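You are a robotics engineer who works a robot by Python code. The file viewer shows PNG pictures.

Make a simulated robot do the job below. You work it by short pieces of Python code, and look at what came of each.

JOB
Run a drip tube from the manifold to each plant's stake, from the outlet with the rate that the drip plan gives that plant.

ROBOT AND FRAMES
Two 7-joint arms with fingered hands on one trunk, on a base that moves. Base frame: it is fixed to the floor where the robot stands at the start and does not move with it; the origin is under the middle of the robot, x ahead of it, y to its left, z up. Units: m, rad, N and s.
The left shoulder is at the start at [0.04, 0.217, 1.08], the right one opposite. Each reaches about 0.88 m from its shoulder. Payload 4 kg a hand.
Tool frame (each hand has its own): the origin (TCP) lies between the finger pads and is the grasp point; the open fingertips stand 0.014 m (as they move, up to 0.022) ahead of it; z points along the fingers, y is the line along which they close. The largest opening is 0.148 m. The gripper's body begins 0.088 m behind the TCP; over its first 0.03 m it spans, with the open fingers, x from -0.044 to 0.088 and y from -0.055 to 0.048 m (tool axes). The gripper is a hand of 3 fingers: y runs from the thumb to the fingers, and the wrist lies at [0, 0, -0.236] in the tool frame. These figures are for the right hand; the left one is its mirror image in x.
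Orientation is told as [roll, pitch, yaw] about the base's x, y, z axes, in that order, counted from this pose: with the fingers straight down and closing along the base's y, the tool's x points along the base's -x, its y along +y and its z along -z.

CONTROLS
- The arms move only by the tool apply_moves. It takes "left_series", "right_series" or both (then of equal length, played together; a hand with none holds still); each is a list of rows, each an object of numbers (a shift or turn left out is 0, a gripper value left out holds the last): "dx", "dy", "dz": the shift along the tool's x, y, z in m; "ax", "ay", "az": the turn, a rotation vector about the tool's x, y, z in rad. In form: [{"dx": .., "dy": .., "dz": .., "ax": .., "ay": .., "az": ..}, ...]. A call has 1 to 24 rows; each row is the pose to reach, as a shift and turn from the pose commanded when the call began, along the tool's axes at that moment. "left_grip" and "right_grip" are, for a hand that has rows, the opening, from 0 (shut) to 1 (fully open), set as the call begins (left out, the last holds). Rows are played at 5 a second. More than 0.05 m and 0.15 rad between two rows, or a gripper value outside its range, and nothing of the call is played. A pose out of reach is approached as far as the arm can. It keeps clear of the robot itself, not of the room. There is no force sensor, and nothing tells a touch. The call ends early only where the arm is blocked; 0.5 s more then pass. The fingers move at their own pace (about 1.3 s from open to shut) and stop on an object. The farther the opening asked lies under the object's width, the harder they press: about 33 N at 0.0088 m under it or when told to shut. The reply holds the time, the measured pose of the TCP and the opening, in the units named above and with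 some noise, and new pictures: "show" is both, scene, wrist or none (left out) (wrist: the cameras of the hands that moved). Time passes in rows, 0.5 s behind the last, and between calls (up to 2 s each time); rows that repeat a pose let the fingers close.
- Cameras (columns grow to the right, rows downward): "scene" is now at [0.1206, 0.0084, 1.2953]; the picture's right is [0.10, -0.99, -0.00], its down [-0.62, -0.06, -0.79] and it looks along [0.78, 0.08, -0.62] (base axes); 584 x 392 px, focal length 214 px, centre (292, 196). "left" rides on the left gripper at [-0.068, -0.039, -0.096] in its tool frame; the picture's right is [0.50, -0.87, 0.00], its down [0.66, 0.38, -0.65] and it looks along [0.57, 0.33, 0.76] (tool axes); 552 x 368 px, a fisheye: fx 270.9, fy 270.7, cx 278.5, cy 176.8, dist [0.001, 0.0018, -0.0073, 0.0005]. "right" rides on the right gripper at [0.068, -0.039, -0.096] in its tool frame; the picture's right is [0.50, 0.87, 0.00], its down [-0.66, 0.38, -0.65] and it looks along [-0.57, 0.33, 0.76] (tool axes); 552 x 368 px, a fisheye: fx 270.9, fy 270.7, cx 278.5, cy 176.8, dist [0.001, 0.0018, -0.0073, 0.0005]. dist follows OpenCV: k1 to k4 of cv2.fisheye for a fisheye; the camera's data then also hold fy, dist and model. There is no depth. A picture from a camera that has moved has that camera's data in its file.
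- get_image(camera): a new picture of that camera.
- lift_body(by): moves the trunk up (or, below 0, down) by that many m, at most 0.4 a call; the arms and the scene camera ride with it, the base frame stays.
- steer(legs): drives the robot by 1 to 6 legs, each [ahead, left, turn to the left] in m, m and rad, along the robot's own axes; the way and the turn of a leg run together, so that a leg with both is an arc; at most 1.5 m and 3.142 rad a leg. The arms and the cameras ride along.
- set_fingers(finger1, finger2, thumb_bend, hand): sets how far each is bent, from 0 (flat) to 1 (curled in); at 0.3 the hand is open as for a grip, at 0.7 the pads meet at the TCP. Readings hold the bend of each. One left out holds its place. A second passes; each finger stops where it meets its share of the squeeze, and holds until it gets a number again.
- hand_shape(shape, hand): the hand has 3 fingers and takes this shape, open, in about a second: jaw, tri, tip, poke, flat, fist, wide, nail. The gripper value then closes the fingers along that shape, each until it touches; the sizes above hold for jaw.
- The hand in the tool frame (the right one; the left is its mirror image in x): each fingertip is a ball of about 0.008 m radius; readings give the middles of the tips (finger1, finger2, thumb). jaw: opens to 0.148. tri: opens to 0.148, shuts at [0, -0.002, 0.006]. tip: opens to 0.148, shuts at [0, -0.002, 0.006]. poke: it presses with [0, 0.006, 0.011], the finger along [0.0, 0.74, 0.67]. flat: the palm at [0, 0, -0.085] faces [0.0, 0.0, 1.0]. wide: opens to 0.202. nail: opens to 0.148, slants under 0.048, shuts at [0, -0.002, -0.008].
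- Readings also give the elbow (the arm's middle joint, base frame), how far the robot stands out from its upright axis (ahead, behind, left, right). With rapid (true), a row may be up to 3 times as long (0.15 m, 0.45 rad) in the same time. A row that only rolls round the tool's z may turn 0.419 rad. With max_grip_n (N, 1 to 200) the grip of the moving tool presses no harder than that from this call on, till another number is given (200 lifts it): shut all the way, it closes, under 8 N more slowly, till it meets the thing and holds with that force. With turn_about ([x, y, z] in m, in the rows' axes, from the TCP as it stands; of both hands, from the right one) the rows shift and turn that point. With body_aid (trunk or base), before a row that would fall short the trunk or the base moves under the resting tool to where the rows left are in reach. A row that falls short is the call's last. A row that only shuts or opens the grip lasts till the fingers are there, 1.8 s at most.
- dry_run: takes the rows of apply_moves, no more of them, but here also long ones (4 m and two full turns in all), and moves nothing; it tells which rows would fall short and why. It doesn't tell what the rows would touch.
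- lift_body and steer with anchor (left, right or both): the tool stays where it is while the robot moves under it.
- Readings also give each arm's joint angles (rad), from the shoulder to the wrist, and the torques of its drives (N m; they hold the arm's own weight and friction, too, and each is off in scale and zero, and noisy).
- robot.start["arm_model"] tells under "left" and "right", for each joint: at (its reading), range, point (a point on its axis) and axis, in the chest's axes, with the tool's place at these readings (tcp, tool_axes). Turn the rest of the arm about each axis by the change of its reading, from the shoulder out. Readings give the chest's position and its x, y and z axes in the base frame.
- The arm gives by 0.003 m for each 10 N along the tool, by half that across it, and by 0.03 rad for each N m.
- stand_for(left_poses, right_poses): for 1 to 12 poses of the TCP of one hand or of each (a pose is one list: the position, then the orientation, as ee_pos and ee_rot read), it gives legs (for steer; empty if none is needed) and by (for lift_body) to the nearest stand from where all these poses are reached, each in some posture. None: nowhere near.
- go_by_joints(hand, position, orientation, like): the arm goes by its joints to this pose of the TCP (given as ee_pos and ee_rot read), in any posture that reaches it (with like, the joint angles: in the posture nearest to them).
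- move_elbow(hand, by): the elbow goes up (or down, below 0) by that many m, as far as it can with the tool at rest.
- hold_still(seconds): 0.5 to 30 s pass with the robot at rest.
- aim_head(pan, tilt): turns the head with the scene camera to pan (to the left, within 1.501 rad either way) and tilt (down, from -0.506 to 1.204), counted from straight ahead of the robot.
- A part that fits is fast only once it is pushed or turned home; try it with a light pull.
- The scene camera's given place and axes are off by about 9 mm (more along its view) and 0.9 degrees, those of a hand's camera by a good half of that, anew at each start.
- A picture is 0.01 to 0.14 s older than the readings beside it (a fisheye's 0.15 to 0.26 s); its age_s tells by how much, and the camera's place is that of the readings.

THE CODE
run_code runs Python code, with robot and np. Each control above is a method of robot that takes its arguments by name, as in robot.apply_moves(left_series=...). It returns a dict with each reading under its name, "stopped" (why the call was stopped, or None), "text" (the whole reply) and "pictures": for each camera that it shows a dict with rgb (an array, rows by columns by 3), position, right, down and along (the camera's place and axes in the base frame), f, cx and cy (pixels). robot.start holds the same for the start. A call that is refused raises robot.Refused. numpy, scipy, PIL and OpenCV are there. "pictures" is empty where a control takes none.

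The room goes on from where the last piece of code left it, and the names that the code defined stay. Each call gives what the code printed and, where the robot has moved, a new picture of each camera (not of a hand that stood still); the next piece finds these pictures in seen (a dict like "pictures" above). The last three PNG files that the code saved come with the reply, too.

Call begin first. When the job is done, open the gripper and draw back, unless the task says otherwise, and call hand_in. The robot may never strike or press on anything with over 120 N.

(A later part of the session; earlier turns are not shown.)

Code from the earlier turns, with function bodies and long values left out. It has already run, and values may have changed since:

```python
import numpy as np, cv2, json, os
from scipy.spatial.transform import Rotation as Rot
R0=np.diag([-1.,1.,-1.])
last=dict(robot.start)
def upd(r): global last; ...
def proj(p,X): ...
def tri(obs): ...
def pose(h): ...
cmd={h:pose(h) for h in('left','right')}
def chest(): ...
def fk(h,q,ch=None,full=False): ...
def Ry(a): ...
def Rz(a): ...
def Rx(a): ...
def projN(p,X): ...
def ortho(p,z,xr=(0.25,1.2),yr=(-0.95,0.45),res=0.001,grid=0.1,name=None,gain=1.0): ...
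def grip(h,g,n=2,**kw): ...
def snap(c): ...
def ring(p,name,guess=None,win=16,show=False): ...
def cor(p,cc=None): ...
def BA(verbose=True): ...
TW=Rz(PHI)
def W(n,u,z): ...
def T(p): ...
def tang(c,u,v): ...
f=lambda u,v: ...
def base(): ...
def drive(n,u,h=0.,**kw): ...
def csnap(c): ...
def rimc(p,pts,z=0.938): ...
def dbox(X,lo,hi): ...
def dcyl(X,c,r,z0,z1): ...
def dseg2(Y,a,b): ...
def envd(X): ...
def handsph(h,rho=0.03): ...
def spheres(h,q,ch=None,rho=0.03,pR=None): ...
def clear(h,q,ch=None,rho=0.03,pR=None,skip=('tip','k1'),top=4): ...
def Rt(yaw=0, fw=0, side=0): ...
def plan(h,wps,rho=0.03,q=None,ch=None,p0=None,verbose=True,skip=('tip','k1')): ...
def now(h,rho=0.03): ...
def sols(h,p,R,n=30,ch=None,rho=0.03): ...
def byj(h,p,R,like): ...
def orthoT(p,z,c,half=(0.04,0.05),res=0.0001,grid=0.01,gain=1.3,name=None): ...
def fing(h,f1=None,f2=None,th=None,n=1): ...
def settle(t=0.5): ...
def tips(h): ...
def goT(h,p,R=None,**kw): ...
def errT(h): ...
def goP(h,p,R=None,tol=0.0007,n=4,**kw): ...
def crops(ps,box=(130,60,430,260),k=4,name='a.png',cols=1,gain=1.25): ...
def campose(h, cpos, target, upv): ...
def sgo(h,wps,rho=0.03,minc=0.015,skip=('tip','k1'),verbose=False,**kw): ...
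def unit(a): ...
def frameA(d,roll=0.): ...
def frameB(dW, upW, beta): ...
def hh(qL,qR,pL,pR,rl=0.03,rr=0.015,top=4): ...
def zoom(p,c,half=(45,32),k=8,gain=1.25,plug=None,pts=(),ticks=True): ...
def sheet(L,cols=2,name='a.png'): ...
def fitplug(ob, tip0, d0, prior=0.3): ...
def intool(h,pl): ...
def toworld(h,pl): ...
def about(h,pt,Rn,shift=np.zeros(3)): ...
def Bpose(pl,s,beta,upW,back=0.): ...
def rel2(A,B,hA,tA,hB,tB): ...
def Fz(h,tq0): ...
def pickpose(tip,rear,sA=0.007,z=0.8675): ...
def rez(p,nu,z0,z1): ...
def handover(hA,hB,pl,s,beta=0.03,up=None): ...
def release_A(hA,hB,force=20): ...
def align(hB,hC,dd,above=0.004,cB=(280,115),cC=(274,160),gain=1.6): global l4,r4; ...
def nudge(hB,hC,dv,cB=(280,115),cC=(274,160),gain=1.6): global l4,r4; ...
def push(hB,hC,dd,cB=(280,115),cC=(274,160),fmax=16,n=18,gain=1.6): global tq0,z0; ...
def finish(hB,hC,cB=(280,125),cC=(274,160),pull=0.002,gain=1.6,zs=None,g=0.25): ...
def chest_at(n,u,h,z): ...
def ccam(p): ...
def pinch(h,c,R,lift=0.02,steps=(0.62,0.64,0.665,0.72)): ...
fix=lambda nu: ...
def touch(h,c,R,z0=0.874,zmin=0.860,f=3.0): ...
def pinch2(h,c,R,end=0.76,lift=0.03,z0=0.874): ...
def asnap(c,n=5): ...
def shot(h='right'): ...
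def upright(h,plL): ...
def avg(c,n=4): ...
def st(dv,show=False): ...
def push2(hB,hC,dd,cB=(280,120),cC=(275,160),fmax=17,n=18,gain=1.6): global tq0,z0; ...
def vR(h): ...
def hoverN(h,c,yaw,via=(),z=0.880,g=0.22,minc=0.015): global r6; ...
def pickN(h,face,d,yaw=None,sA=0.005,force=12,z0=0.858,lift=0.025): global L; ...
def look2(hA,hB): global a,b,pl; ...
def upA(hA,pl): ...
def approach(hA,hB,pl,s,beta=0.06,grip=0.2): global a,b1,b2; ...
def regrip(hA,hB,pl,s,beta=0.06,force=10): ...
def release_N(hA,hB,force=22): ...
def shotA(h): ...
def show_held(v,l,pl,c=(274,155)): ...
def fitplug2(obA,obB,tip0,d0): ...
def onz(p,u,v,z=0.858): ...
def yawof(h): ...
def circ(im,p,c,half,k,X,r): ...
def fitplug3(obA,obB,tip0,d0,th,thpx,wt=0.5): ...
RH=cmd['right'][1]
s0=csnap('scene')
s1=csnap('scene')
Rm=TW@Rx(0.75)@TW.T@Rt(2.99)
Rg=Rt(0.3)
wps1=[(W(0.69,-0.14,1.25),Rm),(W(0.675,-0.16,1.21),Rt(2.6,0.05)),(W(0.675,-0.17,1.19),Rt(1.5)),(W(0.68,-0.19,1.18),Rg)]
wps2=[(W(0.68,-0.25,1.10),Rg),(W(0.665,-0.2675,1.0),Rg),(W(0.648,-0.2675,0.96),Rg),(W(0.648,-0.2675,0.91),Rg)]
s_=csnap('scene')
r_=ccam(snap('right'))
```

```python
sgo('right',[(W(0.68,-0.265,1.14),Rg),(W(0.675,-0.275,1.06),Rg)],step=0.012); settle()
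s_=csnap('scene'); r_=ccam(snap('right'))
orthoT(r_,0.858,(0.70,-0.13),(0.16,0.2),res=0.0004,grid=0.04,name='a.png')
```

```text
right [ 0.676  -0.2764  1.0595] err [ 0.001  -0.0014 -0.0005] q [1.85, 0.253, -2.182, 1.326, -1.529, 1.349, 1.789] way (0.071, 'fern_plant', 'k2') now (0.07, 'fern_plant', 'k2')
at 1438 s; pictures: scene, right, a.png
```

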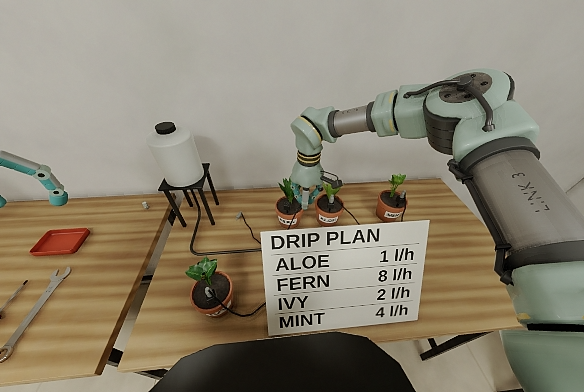

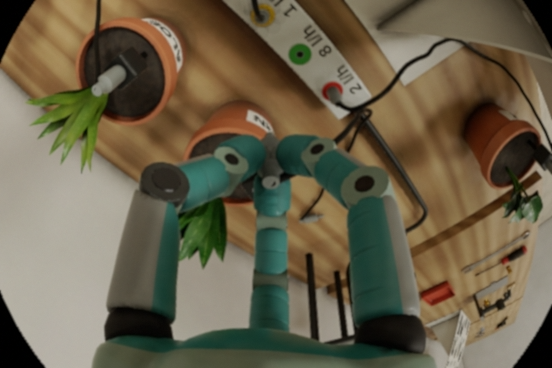

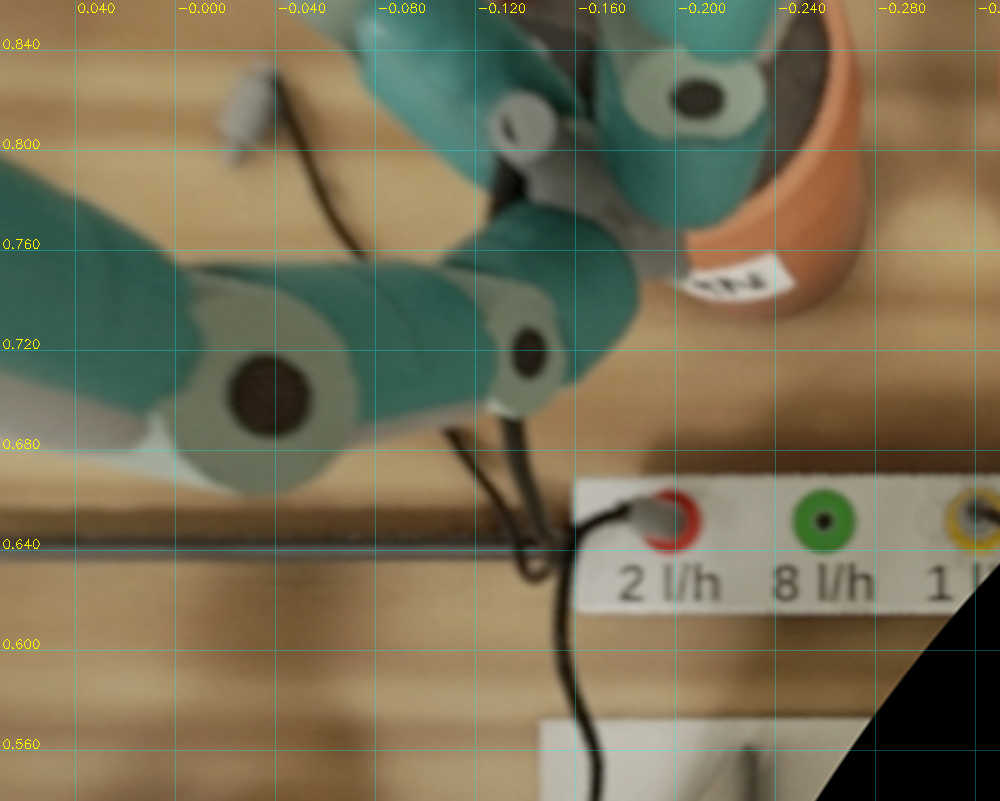

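```python
wps=[(W(0.68,-0.24,1.16),Rg),(W(0.69,-0.14,1.28),Rg),(W(0.69,-0.09,1.36),Rg),(W(0.68,-0.08,1.42),Rg)]
q=plan('right',wps)
ch=chest_at(0.097,0.02,0.0,1.32); p0=fk('right',q,ch)[:2]; print(T(p0[0]))
plan('right',[(W(0.57,0.13,1.42),Rg),(W(0.57,0.13,1.35),Rg),(W(0.6,0.0,1.28),Rg),(W(0.65,-0.18,1.16),Rg),(W(0.665,-0.2675,1.02),Rg),(W(0.648,-0.2675,0.91),Rg)],q=q,ch=ch,p0=p0)
```

```text
[ 0.68 -0.24  1.16] ik 0.000 q [ 1.99  0.17 -2.14  1.2  -1.45  1.55  1.65] elb [ 0.48 -0.43  1.45] 
   way [(0.085, 'sign', 'k2'), (0.095, 'fern_plant', 'k2'), (0.121, 'aloe_plant', 'k2')] end [(0.117, 'sign', 'k2'), (0.155, 'fern_plant', 'k2')]
[ 0.69 -0.14  1.28] ik 0.000 q [ 2.06 -0.21 -2.18  0.55 -1.41  2.03  1.23] elb [ 0.46 -0.29  1.47] 
   way [(0.139, 'sign', 'k2'), (0.186, 'fern_plant', 'k2'), (0.206, 'strut', 'k2')] end [(0.172, 'tank', 'k2'), (0.217, 'sign', 'k2')]
[ 0.69 -0.09  1.36] ik 0.032 q [ 2.05 -0.35 -1.65  0.22 -2.15  2.42  0.98] elb [ 0.43 -0.24  1.47] 
   way [(0.171, 'tank', 'k2'), (0.243, 'sign', 'k2'), (0.244, 'wall', 'wrist')] end [(0.185, 'tank', 'k2'), (0.255, 'wall', 'wrist')]
[ 0.68 -0.08  1.42] ik 0.051 q [ 2.14 -0.35 -1.58  0.22 -2.25  2.53  0.91] elb [ 0.42 -0.24  1.5 ] 
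   way [(0.208, 'tank', 'k2'), (0.263, 'wall', 'palm'), (0.304, 'sign', 'elbow')] end [(0.233, 'tank', 'k2'), (0.268, 'wall', 'palm')]
[0.6495 0.0959 1.4024]
[0.57 0.13 1.42] ik 0.000 q [ 2.21 -0.3  -1.52  0.56 -2.21  2.67  1.13] elb [ 0.41 -0.06  1.53] 
   way [(0.225, 'tank', 'k2'), (0.323, 'wall', 'wrist'), (0.329, 'sign', 'upper')] end [(0.26, 'tank', 'k2'), (0.34, 'sign', 'upper')]
[0.57 0.13 1.35] ik 0.000 q [ 2.01 -0.18 -1.33  0.94 -2.3   2.52  1.5 ] elb [ 0.46 -0.1   1.48] 
   way [(0.209, 'tank', 'k2'), (0.291, 'sign', 'elbow'), (0.34, 'ivy_plant', 'k2')] end [(0.209, 'tank', 'k2'), (0.291, 'sign', 'elbow')]
[ 0.6  -0.    1.28] ik 0.000 q [ 1.81  0.19 -1.31  1.38 -2.34  2.46  1.56] elb [ 0.49 -0.24  1.42] 
   way [(0.145, 'tank', 'k2'), (0.224, 'sign', 'elbow'), (0.264, 'ivy_plant', 'k2')] end [(0.145, 'tank', 'k2'), (0.224, 'sign', 'elbow')]
[ 0.65 -0.18  1.16] ik 0.000 q [ 1.59  0.59 -1.36  1.49 -2.38  2.25  1.36] elb [ 0.46 -0.37  1.33] 
   way [(0.095, 'sign', 'k2'), (0.169, 'strut', 'k2'), (0.176, 'fern_plant', 'k2')] end [(0.095, 'sign', 'k2'), (0.169, 'strut', 'k2')]
[ 0.665  -0.2675  1.02  ] ik 0.000 q [ 1.31  0.71 -1.33  1.39 -2.41  1.96  1.28] elb [ 0.43 -0.41  1.25] 
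   way [(0.053, 'sign', 'cam'), (0.061, 'fern_plant', 'k2'), (0.064, 'fern_stake', 'k2')] end [(0.053, 'sign', 'cam'), (0.061, 'fern_plant', 'k2')]
[ 0.648  -0.2675  0.91  ] ik 0.000 q [ 1.08  0.69 -1.29  1.34 -2.46  1.74  1.36] elb [ 0.41 -0.41  1.19] 
   way [(-0.0, 'sign', 'fore'), (0.028, 'fern', 'k2'), (0.033, 'fern_stake', 'k2')] end [(-0.0, 'sign', 'fore'), (0.028, 'fern', 'k2')]
at 1438 s; pictures: none, as the robot has not moved
```

```python
sgo('right',[(W(0.68,-0.25,1.14),Rg),(W(0.675,-0.225,1.23),Rg)],step=0.015)
drive(0.097,0.0,0.0)
print(T(pose('right')[0]),T(pose('left')[0]),last['right_fingertips'])
plan('right',[(W(0.66,-0.04,1.33),Rg),(W(0.63,-0.03,1.40),Rg),(W(0.58,0.07,1.41),Rg),(W(0.56,0.12,1.40),Rg)])
```

```text
right [ 0.6744 -0.2259  1.2306] err [-0.0006 -0.0009  0.0006] q [2.1, 0.122, -2.119, 1.136, -1.417, 1.705, 1.566] way (0.084, 'sign', 'k2') now (0.166, 'sign', 'k2')
base [ 0.0967  0.0023 -0.0011] [0.63, 0.276, 0.619, 0.315]
[ 0.6731 -0.0489  1.2309] [0.4772 0.3965 1.2793] [[0.0092, 0.0063, 0.0062], [-0.0087, 0.007, 0.0043], [-0.0002, -0.0111, 0.0059]]
[ 0.66 -0.04  1.33] ik 0.000 q [ 2.23  0.05 -2.14  0.93 -1.39  1.97  1.33] elb [ 0.44 -0.2   1.53] 
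   way [(0.1, 'tank', 'k2'), (0.22, 'sign', 'k2'), (0.259, 'ivy_plant', 'k2')] end [(0.147, 'tank', 'k2'), (0.272, 'wall', 'wrist')]
[ 0.63 -0.03  1.4 ] ik 0.000 q [ 2.35 -0.   -2.17  0.84 -1.39  2.16  1.19] elb [ 0.41 -0.18  1.56] 
   way [(0.181, 'tank', 'k2'), (0.287, 'wall', 'wrist'), (0.304, 'sign', 'k2')] end [(0.217, 'tank', 'k2'), (0.302, 'wall', 'wrist')]
[0.58 0.07 1.41] ik 0.000 q [ 2.39 -0.18 -2.09  0.79 -1.33  2.19  1.34] elb [ 0.39 -0.12  1.57] 
   way [(0.223, 'tank', 'k2'), (0.319, 'wall', 'wrist'), (0.34, 'sign', 'k2')] end [(0.246, 'tank', 'k2'), (0.352, 'wall', 'wrist')]
[0.56 0.12 1.4 ] ik 0.000 q [ 2.38 -0.29 -2.06  0.73 -1.31  2.19  1.41] elb [ 0.38 -0.08  1.56] 
   way [(0.249, 'tank', 'k2'), (0.36, 'sign', 'upper'), (0.362, 'wall', 'wrist')] end [(0.251, 'tank', 'k2'), (0.36, 'sign', 'upper')]
at 1447 s; pictures: scene, right, left
```

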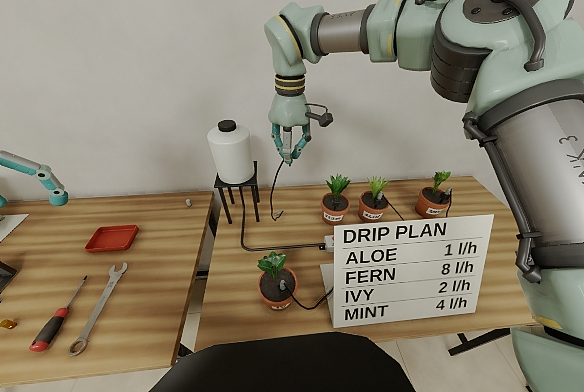

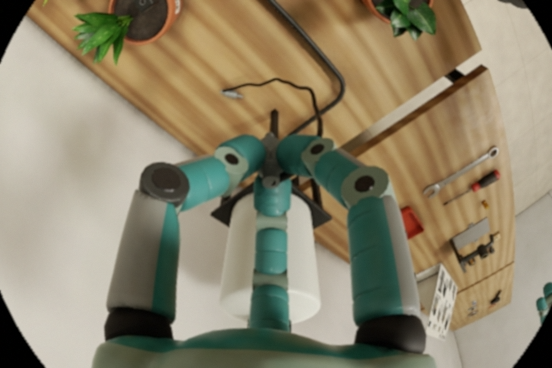

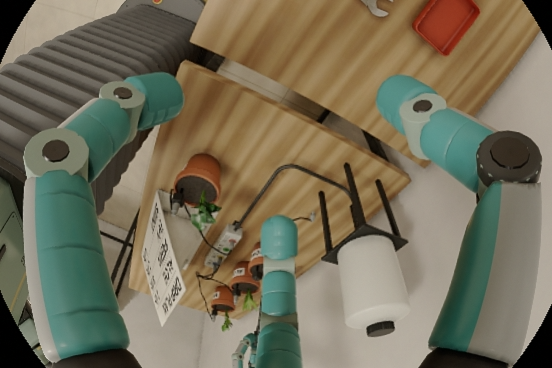

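```python
sgo('right',[(W(0.67,-0.05,1.33),Rg),(W(0.65,-0.045,1.405),Rg)],step=0.008); upd(robot.hold_still(seconds=2))
s_=csnap('scene'); v_=ccam(snap('left')); r_=ccam(snap('right'))
X0=W(0.65,0.0,0.92)
sheet([zoom(p,proj(p,X0),(36,36),8) for p in(s_,v_,r_)],3)
```

```text
right [ 0.6498 -0.0441  1.4046] err [-0.0002  0.0009 -0.0004] q [2.325, -0.033, -2.225, 0.705, -1.426, 2.25, 1.052] way (0.096, 'tank', 'k2') now (0.216, 'tank', 'k2')
at 1456 s; pictures: scene, right, a.png
```

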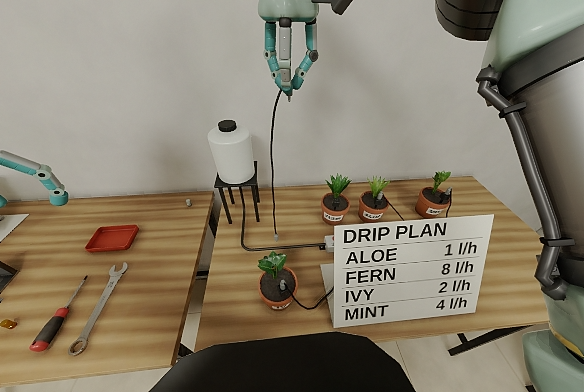

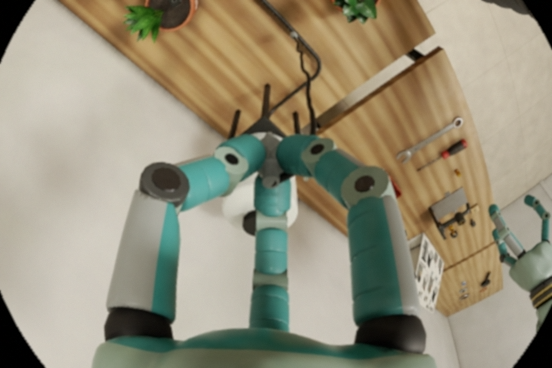

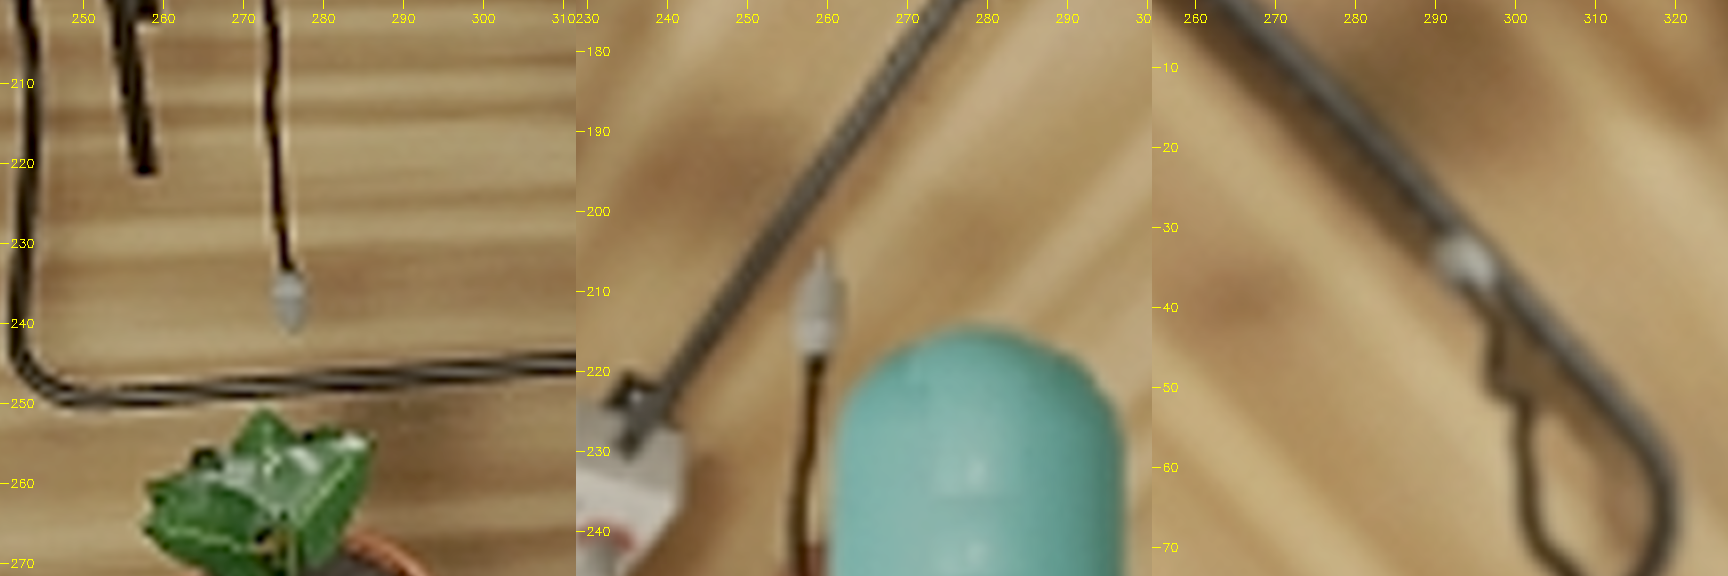

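```python
X,e=tri([(s_,276,241),(v_,259.3,205)]); print(T(X),e); offC=T(X)-T(cmd['right'][0]); print(offC)
tgt=np.array([0.553,0.175,0.87])-offC
plan('right',[(W(0.61,0.06,1.405),Rg),(W(tgt[0],tgt[1],1.40),Rg),(W(*tgt),Rg)])
```

```text
[0.634  0.0007 0.9116] [array([-0.1,  0.4]), array([0.3, 0.4])]
[-0.016   0.0457 -0.4934]
[0.61  0.06  1.405] ik 0.000 q [ 2.33 -0.23 -2.17  0.6  -1.39  2.29  1.16] elb [ 0.4  -0.1   1.55] 
   way [(0.214, 'tank', 'k2'), (0.295, 'wall', 'wrist'), (0.346, 'sign', 'k2')] end [(0.225, 'tank', 'k2'), (0.322, 'wall', 'wrist')]
[0.569  0.1293 1.4   ] ik 0.000 q [ 2.35 -0.35 -2.09  0.58 -1.37  2.28  1.3 ] elb [ 0.38 -0.06  1.54] 
   way [(0.231, 'tank', 'k2'), (0.336, 'wall', 'wrist'), (0.353, 'sign', 'upper')] end [(0.246, 'tank', 'k2'), (0.355, 'sign', 'upper')]
[0.569  0.1293 1.3634] ik 0.000 q [ 2.32 -0.28 -2.01  0.8  -1.33  2.07  1.53] elb [ 0.4  -0.08  1.54] 
   way [(0.219, 'tank', 'k2'), (0.351, 'sign', 'upper'), (0.353, 'ivy_plant', 'k2')] end [(0.219, 'tank', 'k2'), (0.351, 'sign', 'upper')]
at 1456 s; pictures: none, as the robot has not moved
```

```python
sgo('right',[(W(0.62,0.05,1.40),Rg),(W(0.569,0.12,1.385),Rg)],step=0.006); upd(robot.hold_still(seconds=2.5))
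sgo('right',[(W(0.569,0.12,1.342),Rg)],step=0.004); upd(robot.hold_still(seconds=0.7)); s0=csnap('scene')
sgo('right',[(W(0.573,0.085,1.332),Rg),(W(0.58,0.04,1.31),Rg)],step=0.005); settle(); s1=csnap('scene')
sgo('right',[(W(0.60,-0.04,1.27),Rg)],step=0.008); settle(); s_=csnap('scene')
c_=proj(s_,W(0.56,0.12,0.87))
sheet([zoom(x,c_,(36,30),8) for x in(s0,s1,s_)],3)
```

```text
right [0.5698 0.1196 1.3844] err [ 0.0008 -0.0004 -0.0006] q [2.36, -0.276, -2.037, 0.763, -1.325, 2.14, 1.461] way (0.212, 'tank', 'k2') now (0.233, 'tank', 'k2')
right [0.5698 0.12   1.3411] err [ 0.0008  0.     -0.0009] q [2.311, -0.218, -1.984, 0.951, -1.306, 1.955, 1.658] way (0.205, 'tank', 'k2') now (0.203, 'tank', 'k2')
right [0.5804 0.0388 1.31  ] err [ 0.0004 -0.0012  0.    ] q [2.288, 0.021, -1.988, 1.276, -1.33, 1.785, 1.778] way (0.177, 'tank', 'k2') now (0.176, 'tank', 'k2')
right [ 0.5998 -0.0402  1.268 ] err [-0.0002 -0.0002 -0.002 ] q [2.239, 0.209, -2.044, 1.45, -1.388, 1.681, 1.775] way (0.151, 'tank', 'k2') now (0.15, 'tank', 'k2')
at 1479 s; pictures: scene, right, a.png
```

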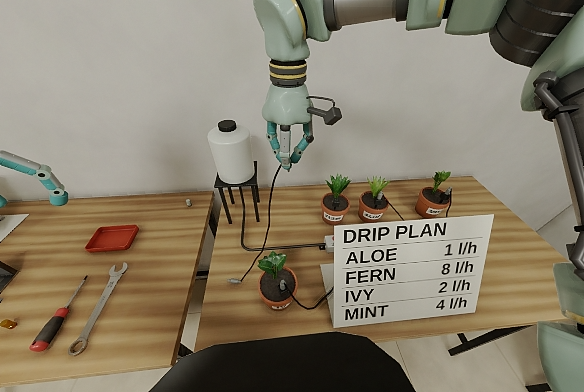

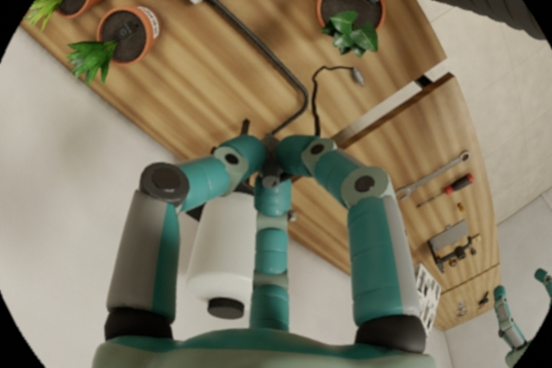

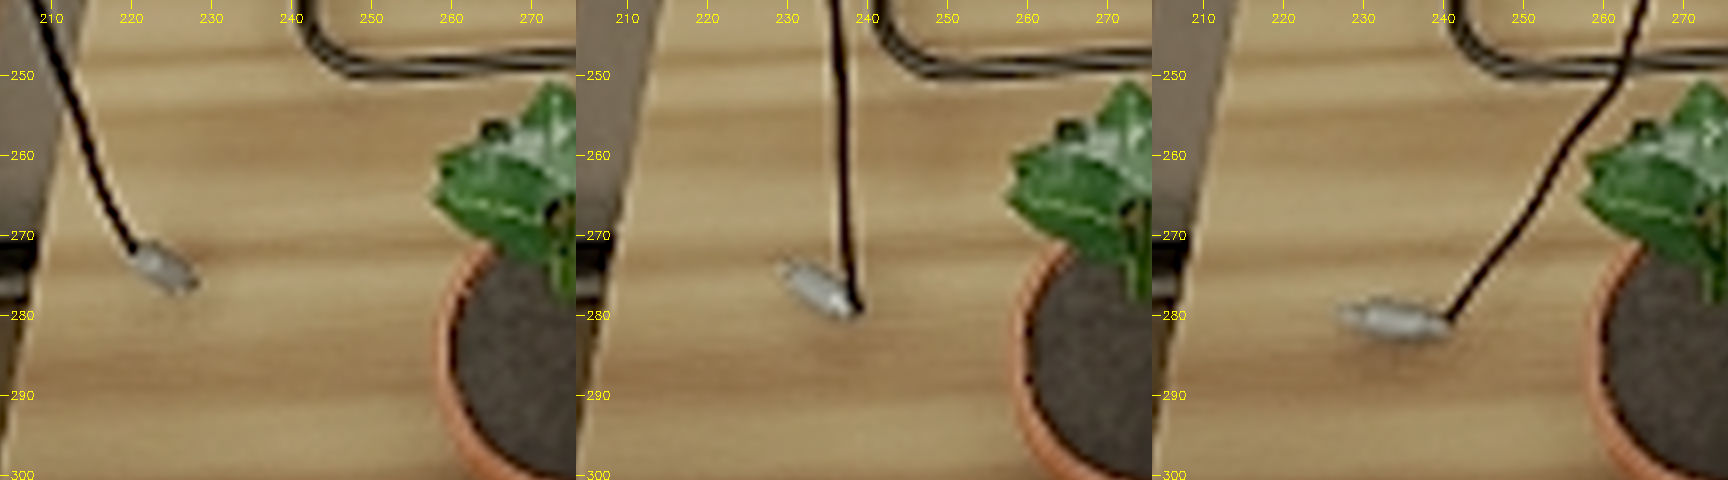

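```python
wps=[(W(0.635,-0.12,1.21),Rg),(W(0.665,-0.19,1.14),Rg),(W(0.668,-0.245,1.06),Rg),(W(0.655,-0.2675,0.985),Rg)]
plan('right',wps+[(W(0.648,-0.2675,0.91),Rg)])
sgo('right',wps,step=0.012); settle()
r_=ccam(snap('right')); s_=csnap('scene'); print(last['right_fingertips'],T(last['right_elbow']))
sheet([zoom(r_,(280,110),(90,70),4,gain=1.5),zoom(s_,(280,255),(90,70),4)],2)
```

```text
[ 0.635 -0.12   1.21 ] ik 0.000 q [ 2.14  0.36 -2.13  1.47 -1.46  1.59  1.68] elb [ 0.44 -0.32  1.5 ] 
   way [(0.134, 'sign', 'k2'), (0.162, 'tank', 'k2'), (0.217, 'ivy_plant', 'k2')] end [(0.134, 'sign', 'k2'), (0.162, 'tank', 'k2')]
[ 0.665 -0.19   1.14 ] ik 0.000 q [ 2.02  0.46 -2.2   1.42 -1.52  1.48  1.59] elb [ 0.45 -0.35  1.45] 
   way [(0.093, 'sign', 'k2'), (0.151, 'fern_plant', 'k2'), (0.16, 'strut', 'k2')] end [(0.093, 'sign', 'k2'), (0.151, 'fern_plant', 'k2')]
[ 0.668 -0.245  1.06 ] ik 0.000 q [ 1.88  0.55 -2.24  1.41 -1.57  1.34  1.57] elb [ 0.45 -0.38  1.4 ] 
   way [(0.072, 'sign', 'cam'), (0.078, 'fern_plant', 'k2'), (0.101, 'fern_stake', 'k2')] end [(0.072, 'sign', 'cam'), (0.078, 'fern_plant', 'k2')]
[ 0.655  -0.2675  0.985 ] ik 0.000 q [ 1.75  0.6  -2.26  1.42 -1.63  1.2   1.63] elb [ 0.45 -0.4   1.36] 
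   way [(0.04, 'fern_stake', 'k2'), (0.044, 'sign', 'cam'), (0.069, 'fern_plant', 'k2')] end [(0.04, 'fern_stake', 'k2'), (0.044, 'sign', 'cam')]
[ 0.648  -0.2675  0.91  ] ik 0.000 q [ 1.6   0.57 -2.26  1.35 -1.66  1.07  1.68] elb [ 0.46 -0.39  1.31] 
   way [(0.028, 'fern', 'k2'), (0.033, 'fern_stake', 'k2'), (0.044, 'sign', 'wrist2')] end [(0.028, 'fern', 'k2'), (0.033, 'fern_stake', 'k2')]
right [ 0.6561 -0.2678  0.9844] err [ 0.0011 -0.0003 -0.0006] q [1.717, 0.618, -2.192, 1.426, -1.7, 1.253, 1.632] way (0.04, 'fern_stake', 'k2') now (0.039, 'fern_stake', 'k2')
[[0.0092, 0.0063, 0.0062], [-0.0087, 0.007, 0.0043], [-0.0002, -0.0111, 0.0059]] [ 0.4463 -0.4053  1.3507]
at 1490 s; pictures: scene, right, a.png
```

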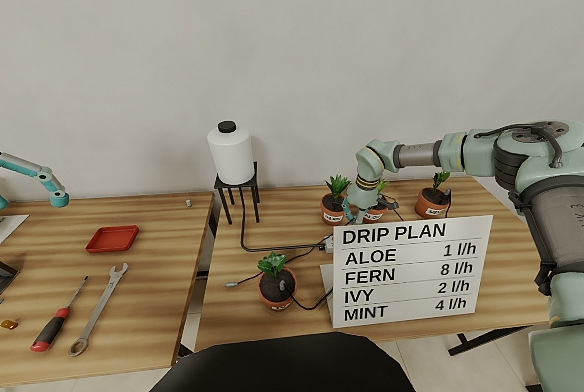

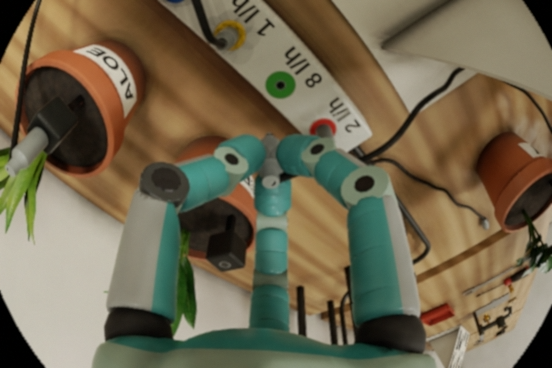

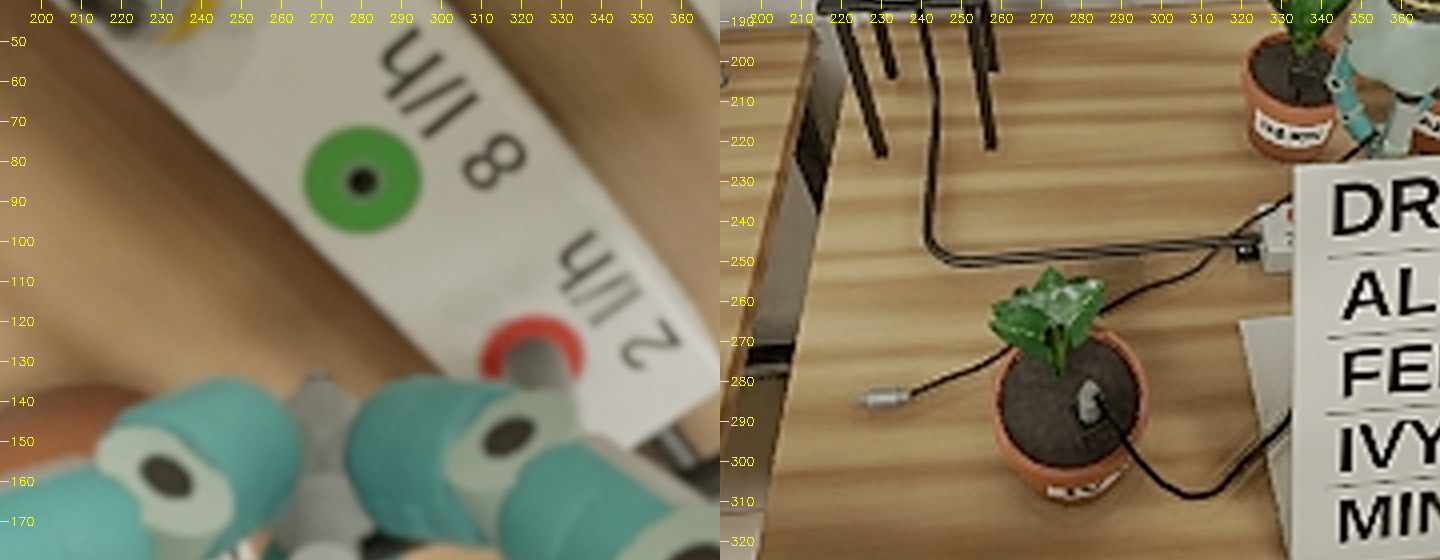

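```python
pc,Rc=campose('left',np.array([0.722,-0.02,1.0]),[0.648,-0.2675,0.90],[0,0,-1])
print(T(pc),Rot.from_matrix(TW.T@Rc@R0.T).as_euler('xyz').round(2), T(Rc[:,2]))
wpsL=[(W(0.56,0.15,1.25),Rt(2.4)),(W(0.64,-0.04,1.18),Rc),(pc+W(0,0.02,0.06),Rc),(pc,Rc)]
plan('left',wpsL)
# hand-hand distance
def hh(qL,pRL,qR=None,pRR=None):
    SL=spheres('left',qL,None,0.06,pRL); SR=spheres('right',last['right_joint angles'] if qR is None else qR,None,0.03,cmd['right'] if pRR is None else pRR)
    return min((np.linalg.norm(x[0]-y[0])-x[1]-y[1],x[2],y[2]) for x in SL for y in SR)
qL=plan('left',wpsL,verbose=False); print(hh(qL,(pc,Rc)))
```

```text
[ 0.6895 -0.1296  0.952 ] [0.26 0.42 1.86] [-0.1343 -0.4496 -0.883 ]
[0.56 0.15 1.25] ik 0.000 q [ 2.13  0.56 -1.85  1.77 -1.69  1.84  1.38] elb [0.42 0.39 1.49] 
   way [(0.17, 'tank', 'k2'), (0.244, 'ivy_plant', 'k2'), (0.29, 'sign', 'k2')] end [(0.17, 'tank', 'k2'), (0.244, 'ivy_plant', 'k2')]
[ 0.64 -0.04  1.18] ik 0.000 q [ 1.72  0.25 -1.62  1.24 -1.5   1.54  0.73] elb [0.49 0.28 1.37] 
   way [(0.07, 'tank', 'cam'), (0.158, 'ivy_plant', 'k2'), (0.163, 'sign', 'k2')] end [(0.07, 'tank', 'cam'), (0.158, 'ivy_plant', 'k2')]
[ 0.6895 -0.1096  1.012 ] ik 0.000 q [ 1.43 -0.11 -1.68  0.58 -1.52  1.46  0.39] elb [0.49 0.15 1.27] 
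   way [(0.009, 'tank', 'wrist'), (0.099, 'ivy_plant', 'k2'), (0.128, 'fern_plant', 'k2')] end [(0.011, 'tank', 'wrist'), (0.108, 'fern_plant', 'k2')]
[ 0.6895 -0.1296  0.952 ] ik 0.006 q [ 1.31 -0.3  -1.68  0.19 -1.51  1.46  0.17] elb [0.46 0.08 1.23] 
   way [(0.019, 'tank', 'wrist'), (0.086, 'fern_stake', 'k2'), (0.097, 'fern', 'k2')] end [(0.028, 'tank', 'wrist'), (0.066, 'fern_stake', 'k2')]
(np.float64(0.03801494627217793), 'k1', 'k1')
at 1490 s; pictures: none, as the robot has not moved
```

```python
drive(0.097,-0.11,0.0,anchor='right')
print(T(pose('right')[0]),T(last['right_elbow']),last['right_joint angles'],last['right_fingertips'])
pc,Rc=campose('left',np.array([0.702,-0.035,1.02]),[0.648,-0.2675,0.90],[0,0,-1])
print(T(pc),Rot.from_matrix(TW.T@Rc@R0.T).as_euler('xyz').round(2), T(Rc[:,2]))
wpsL=[(W(0.56,0.10,1.25),Rt(2.2)),(W(0.64,-0.05,1.16),Rc),(pc+W(0,0.02,0.06),Rc),(pc,Rc)]
qL=plan('left',wpsL); print(hh(qL,(pc,Rc)))
qR=plan('right',[(W(0.648,-0.2675,0.935),Rg),(W(0.648,-0.2675,0.91),Rg)]); print(hh(qL,(pc,Rc),qR,(W(0.648,-0.2675,0.91),Rg)))
```

```text
base [ 0.0966 -0.1085 -0.0031] [0.621, 0.276, 0.62, 0.417]
[ 0.6561 -0.2654  0.9844] [ 0.4794 -0.4496  1.3472] [1.688, 0.408, -2.133, 1.421, -1.724, 1.276, 1.843] [[0.0092, 0.0063, 0.0062], [-0.0087, 0.007, 0.0043], [-0.0002, -0.0111, 0.0059]]
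[ 0.6775 -0.1413  0.9612] [0.2  0.34 1.9 ] [-0.0863 -0.3721 -0.9242]
[0.56 0.1  1.25] ik 0.000 q [ 2.17  0.7  -1.92  1.8  -1.71  1.86  1.05] elb [0.39 0.32 1.48] 
   way [(0.164, 'tank', 'k2'), (0.235, 'ivy_plant', 'k2'), (0.248, 'sign', 'k2')] end [(0.164, 'tank', 'k2'), (0.235, 'ivy_plant', 'k2')]
[ 0.64 -0.05  1.16] ik 0.000 q [ 1.76  0.46 -1.72  1.42 -1.54  1.53  0.74] elb [0.47 0.25 1.38] 
   way [(0.079, 'tank', 'cam'), (0.142, 'ivy_plant', 'k2'), (0.142, 'sign', 'k2')] end [(0.079, 'tank', 'cam'), (0.142, 'ivy_plant', 'k2')]
[ 0.6775 -0.1213  1.0212] ik 0.000 q [ 1.5   0.21 -1.75  1.07 -1.58  1.36  0.68] elb [0.5  0.16 1.29] 
   way [(0.046, 'tank', 'wrist'), (0.096, 'ivy_plant', 'k2'), (0.119, 'sign', 'k2')] end [(0.049, 'tank', 'wrist'), (0.105, 'ivy_plant', 'k2')]
[ 0.6775 -0.1413  0.9612] ik 0.000 q [ 1.4   0.13 -1.76  0.94 -1.59  1.29  0.64] elb [0.5  0.13 1.25] 
   way [(0.057, 'tank', 'wrist'), (0.086, 'fern_stake', 'k2'), (0.097, 'fern_plant', 'k2')] end [(0.065, 'tank', 'wrist'), (0.066, 'fern_stake', 'k2')]
(np.float64(0.023220911623837655), 'k1', 'k1')
[ 0.648  -0.2675  0.935 ] ik 0.000 q [ 1.58  0.4  -2.14  1.38 -1.76  1.19  1.88] elb [ 0.48 -0.44  1.31] 
   way [(0.03, 'fern_stake', 'k2'), (0.051, 'sign', 'cam'), (0.054, 'fern', 'k2')] end [(0.033, 'fern_stake', 'k2'), (0.038, 'fern', 'k2')]
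[ 0.648  -0.2675  0.91  ] ik 0.000 q [ 1.53  0.38 -2.15  1.33 -1.77  1.16  1.88] elb [ 0.48 -0.44  1.3 ] 
   way [(0.028, 'fern', 'k2'), (0.033, 'fern_stake', 'k2'), (0.046, 'sign', 'wrist2')] end [(0.028, 'fern', 'k2'), (0.033, 'fern_stake', 'k2')]
(np.float64(0.01814671082325766), 'k1', 'palm')
at 1495 s; pictures: scene, left
```

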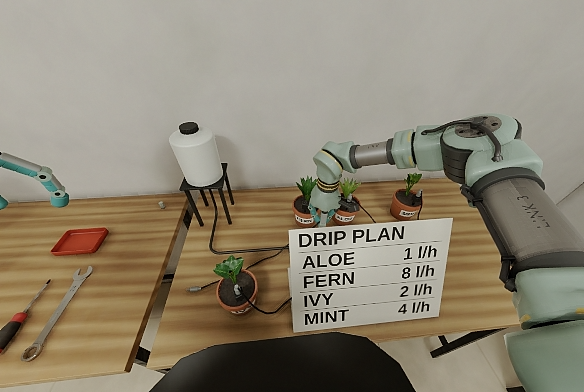

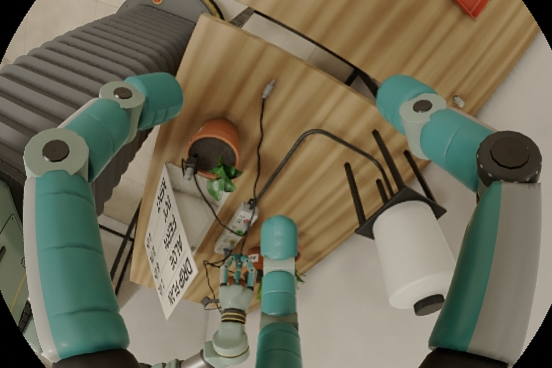

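```python
sgo('right',[(W(0.649,-0.2675,0.96),Rg),(W(0.648,-0.2675,0.938),Rg)],step=0.008); settle()
pc,Rc=campose('left',np.array([0.708,-0.012,1.03]),[0.648,-0.2675,0.90],[0,0,-1])
wpsL=[(W(0.56,0.10,1.25),Rt(2.2)),(W(0.64,-0.04,1.16),Rc),(pc+W(0,0.01,0.06),Rc),(pc,Rc)]
qL=plan('left',wpsL,verbose=False); print(hh(qL,(pc,Rc)))
sgo('left',wpsL,rho=0.055,grip=0.5); settle(1)
l4=avg('right'); r4=avg('left')
cB=(275,120); cC=proj(r4,W(0.648,-0.2675,0.90)); print(cC)
sheet([zoom(l4,cB,(36,28),10,gain=1.6),zoom(r4,cC,(36,28),10,gain=1.6)])
```

```text
right [ 0.6485 -0.2676  0.9388] err [ 0.0005 -0.0001  0.0008] q [1.602, 0.405, -2.142, 1.407, -1.77, 1.204, 1.894] way (0.033, 'fern_stake', 'k2') now (0.033, 'fern_stake', 'k2')
(np.float64(0.0394298382763915), 'tip', 'k2')
left [ 0.6821 -0.1189  0.9736] err [-0.0011 -0.0003  0.0017] q [1.417, 0.202, -1.749, 1.025, -1.595, 1.293, 0.646] way (0.034, 'tank', 'wrist') now (0.043, 'tank', 'wrist')
[279.3518 172.3059]
at 1504 s; pictures: scene, right, left, a.png
```

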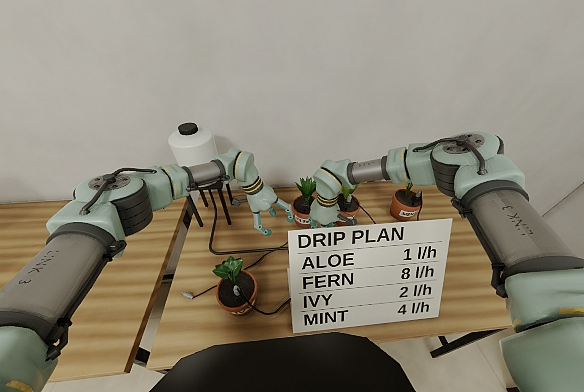

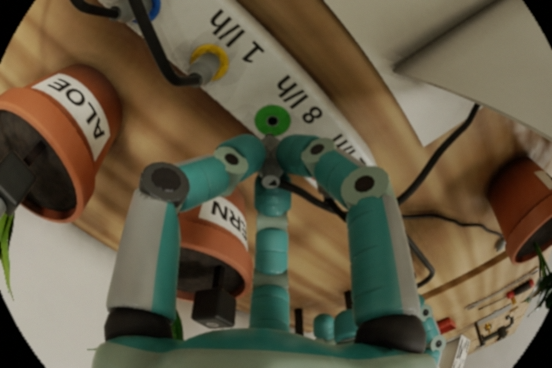

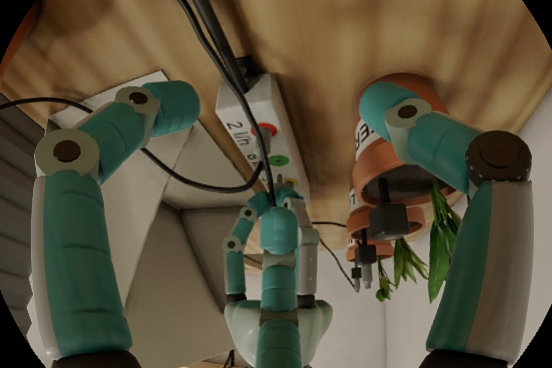

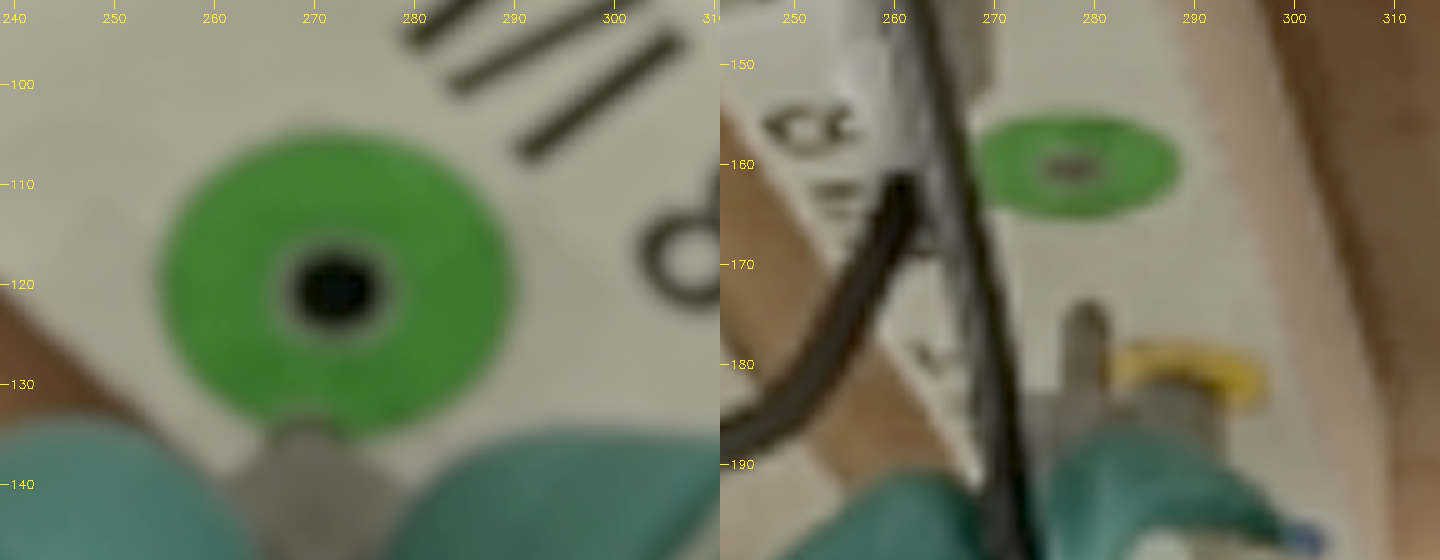

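```python
dd=rel2(l4,r4,(272.2,120.6),(269,134.6),(277.8,160.3),(279.3,174.3))
nudge('right','left',(-dd[0],-dd[1],0.005-dd[2]),(275,125),(278,168))
```

```text
hole [ 0.6475 -0.2662  0.8867] tip-hole mm [ 1.5973 -0.6146 16.4345] [array([ 1.4, -0.6]), array([0.9, 0.3])] [array([ 1.5, -0.7]), array([0.9, 0.3])]
cmd [ 0.6464 -0.2669  0.9266] err [ 0.0002 -0.0008  0.0002]
at 1506 s; pictures: scene, right, a.png
```

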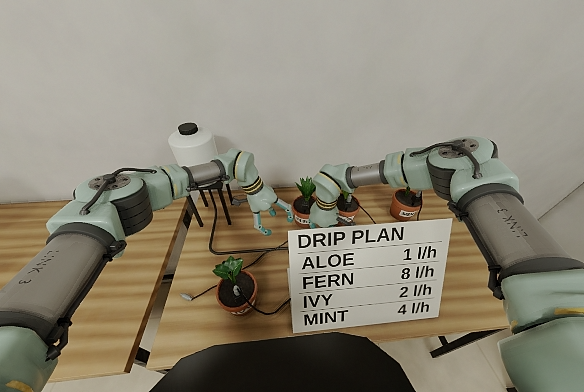

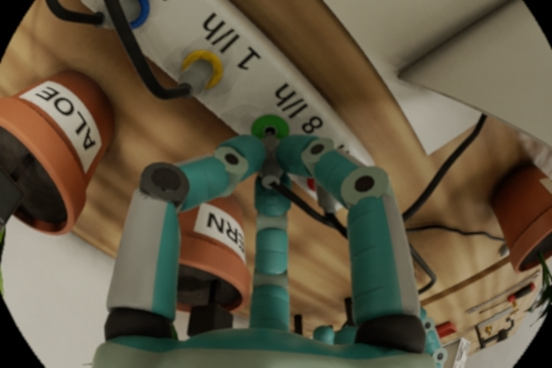

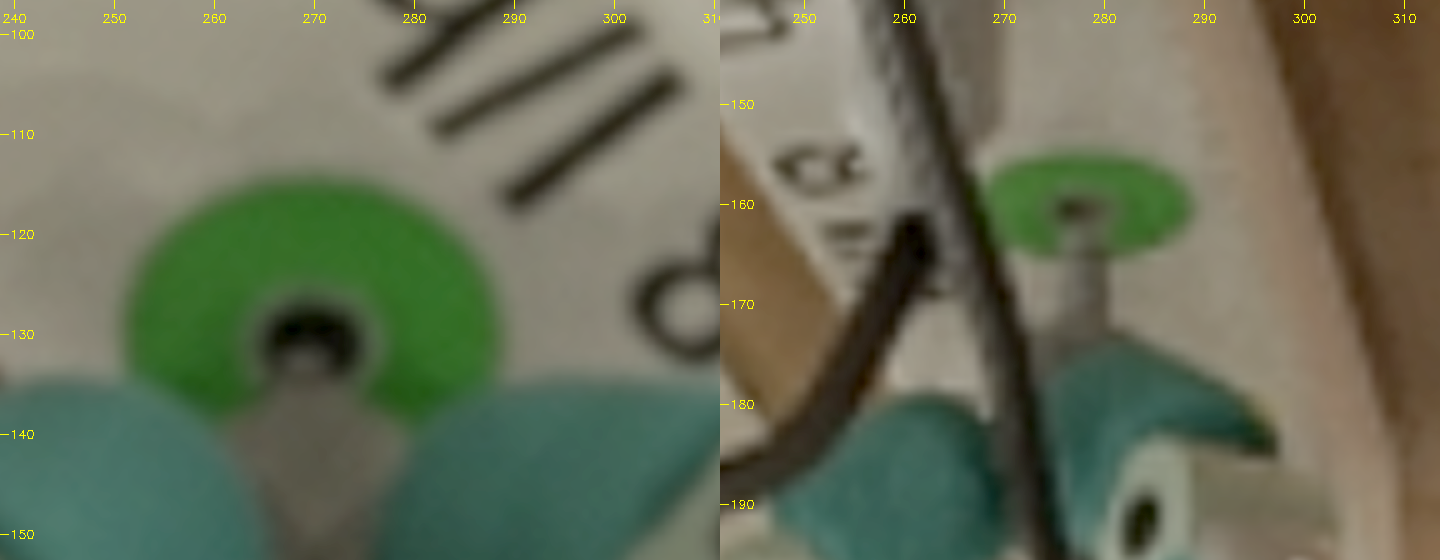

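```python
dd=rel2(l4,r4,(269.8,130.8),(269,134.6),(277.6,160.4),(278.0,163.8))
ok=push2('right','left',dd,(270,135),(278,165))
```

```text
hole [ 0.65   -0.2667  0.8876] tip-hole mm [ 0.4464 -0.0658  4.1027] [array([-0.9,  0.4]), array([-0.6, -0.2])] [array([-0.9,  0.4]), array([-0.6, -0.2])]
cmd 0.0 depth 0.5 [-1.5 -0.6  3.4] 0.0072
cmd 2.0 depth 1.1 [-1.9 -1.9  3.5] 0.0072
cmd 4.0 depth 2.8 [-0.9 -2.6  4.6] 0.007
cmd 6.0 depth 3.6 [-1.8 -2.5  6. ] 0.007
cmd 8.0 depth 7.5 [-2.7 -2.3  7.5] 0.007
cmd 10.0 depth 6.9 [-1.1 -3.4  9.2] 0.007
cmd 12.0 depth 8.5 [-2.  -2.4 10.6] 0.0071
cmd 14.0 depth 9.0 [-0.2 -4.8 12.7] 0.0075
cmd 16.0 depth 12.4 [-0.3 -4.2  9.3] 0.0075
cmd 18.0 depth 12.6 [-0.2 -3.9 12.5] 0.0075
cmd 20.0 depth 12.7 [-1.7 -4.9 16.6] 0.0076
cmd 22.0 depth 13.4 [-2.  -4.  19.3] 0.0077
at 1514 s; pictures: scene, right, a.png
```

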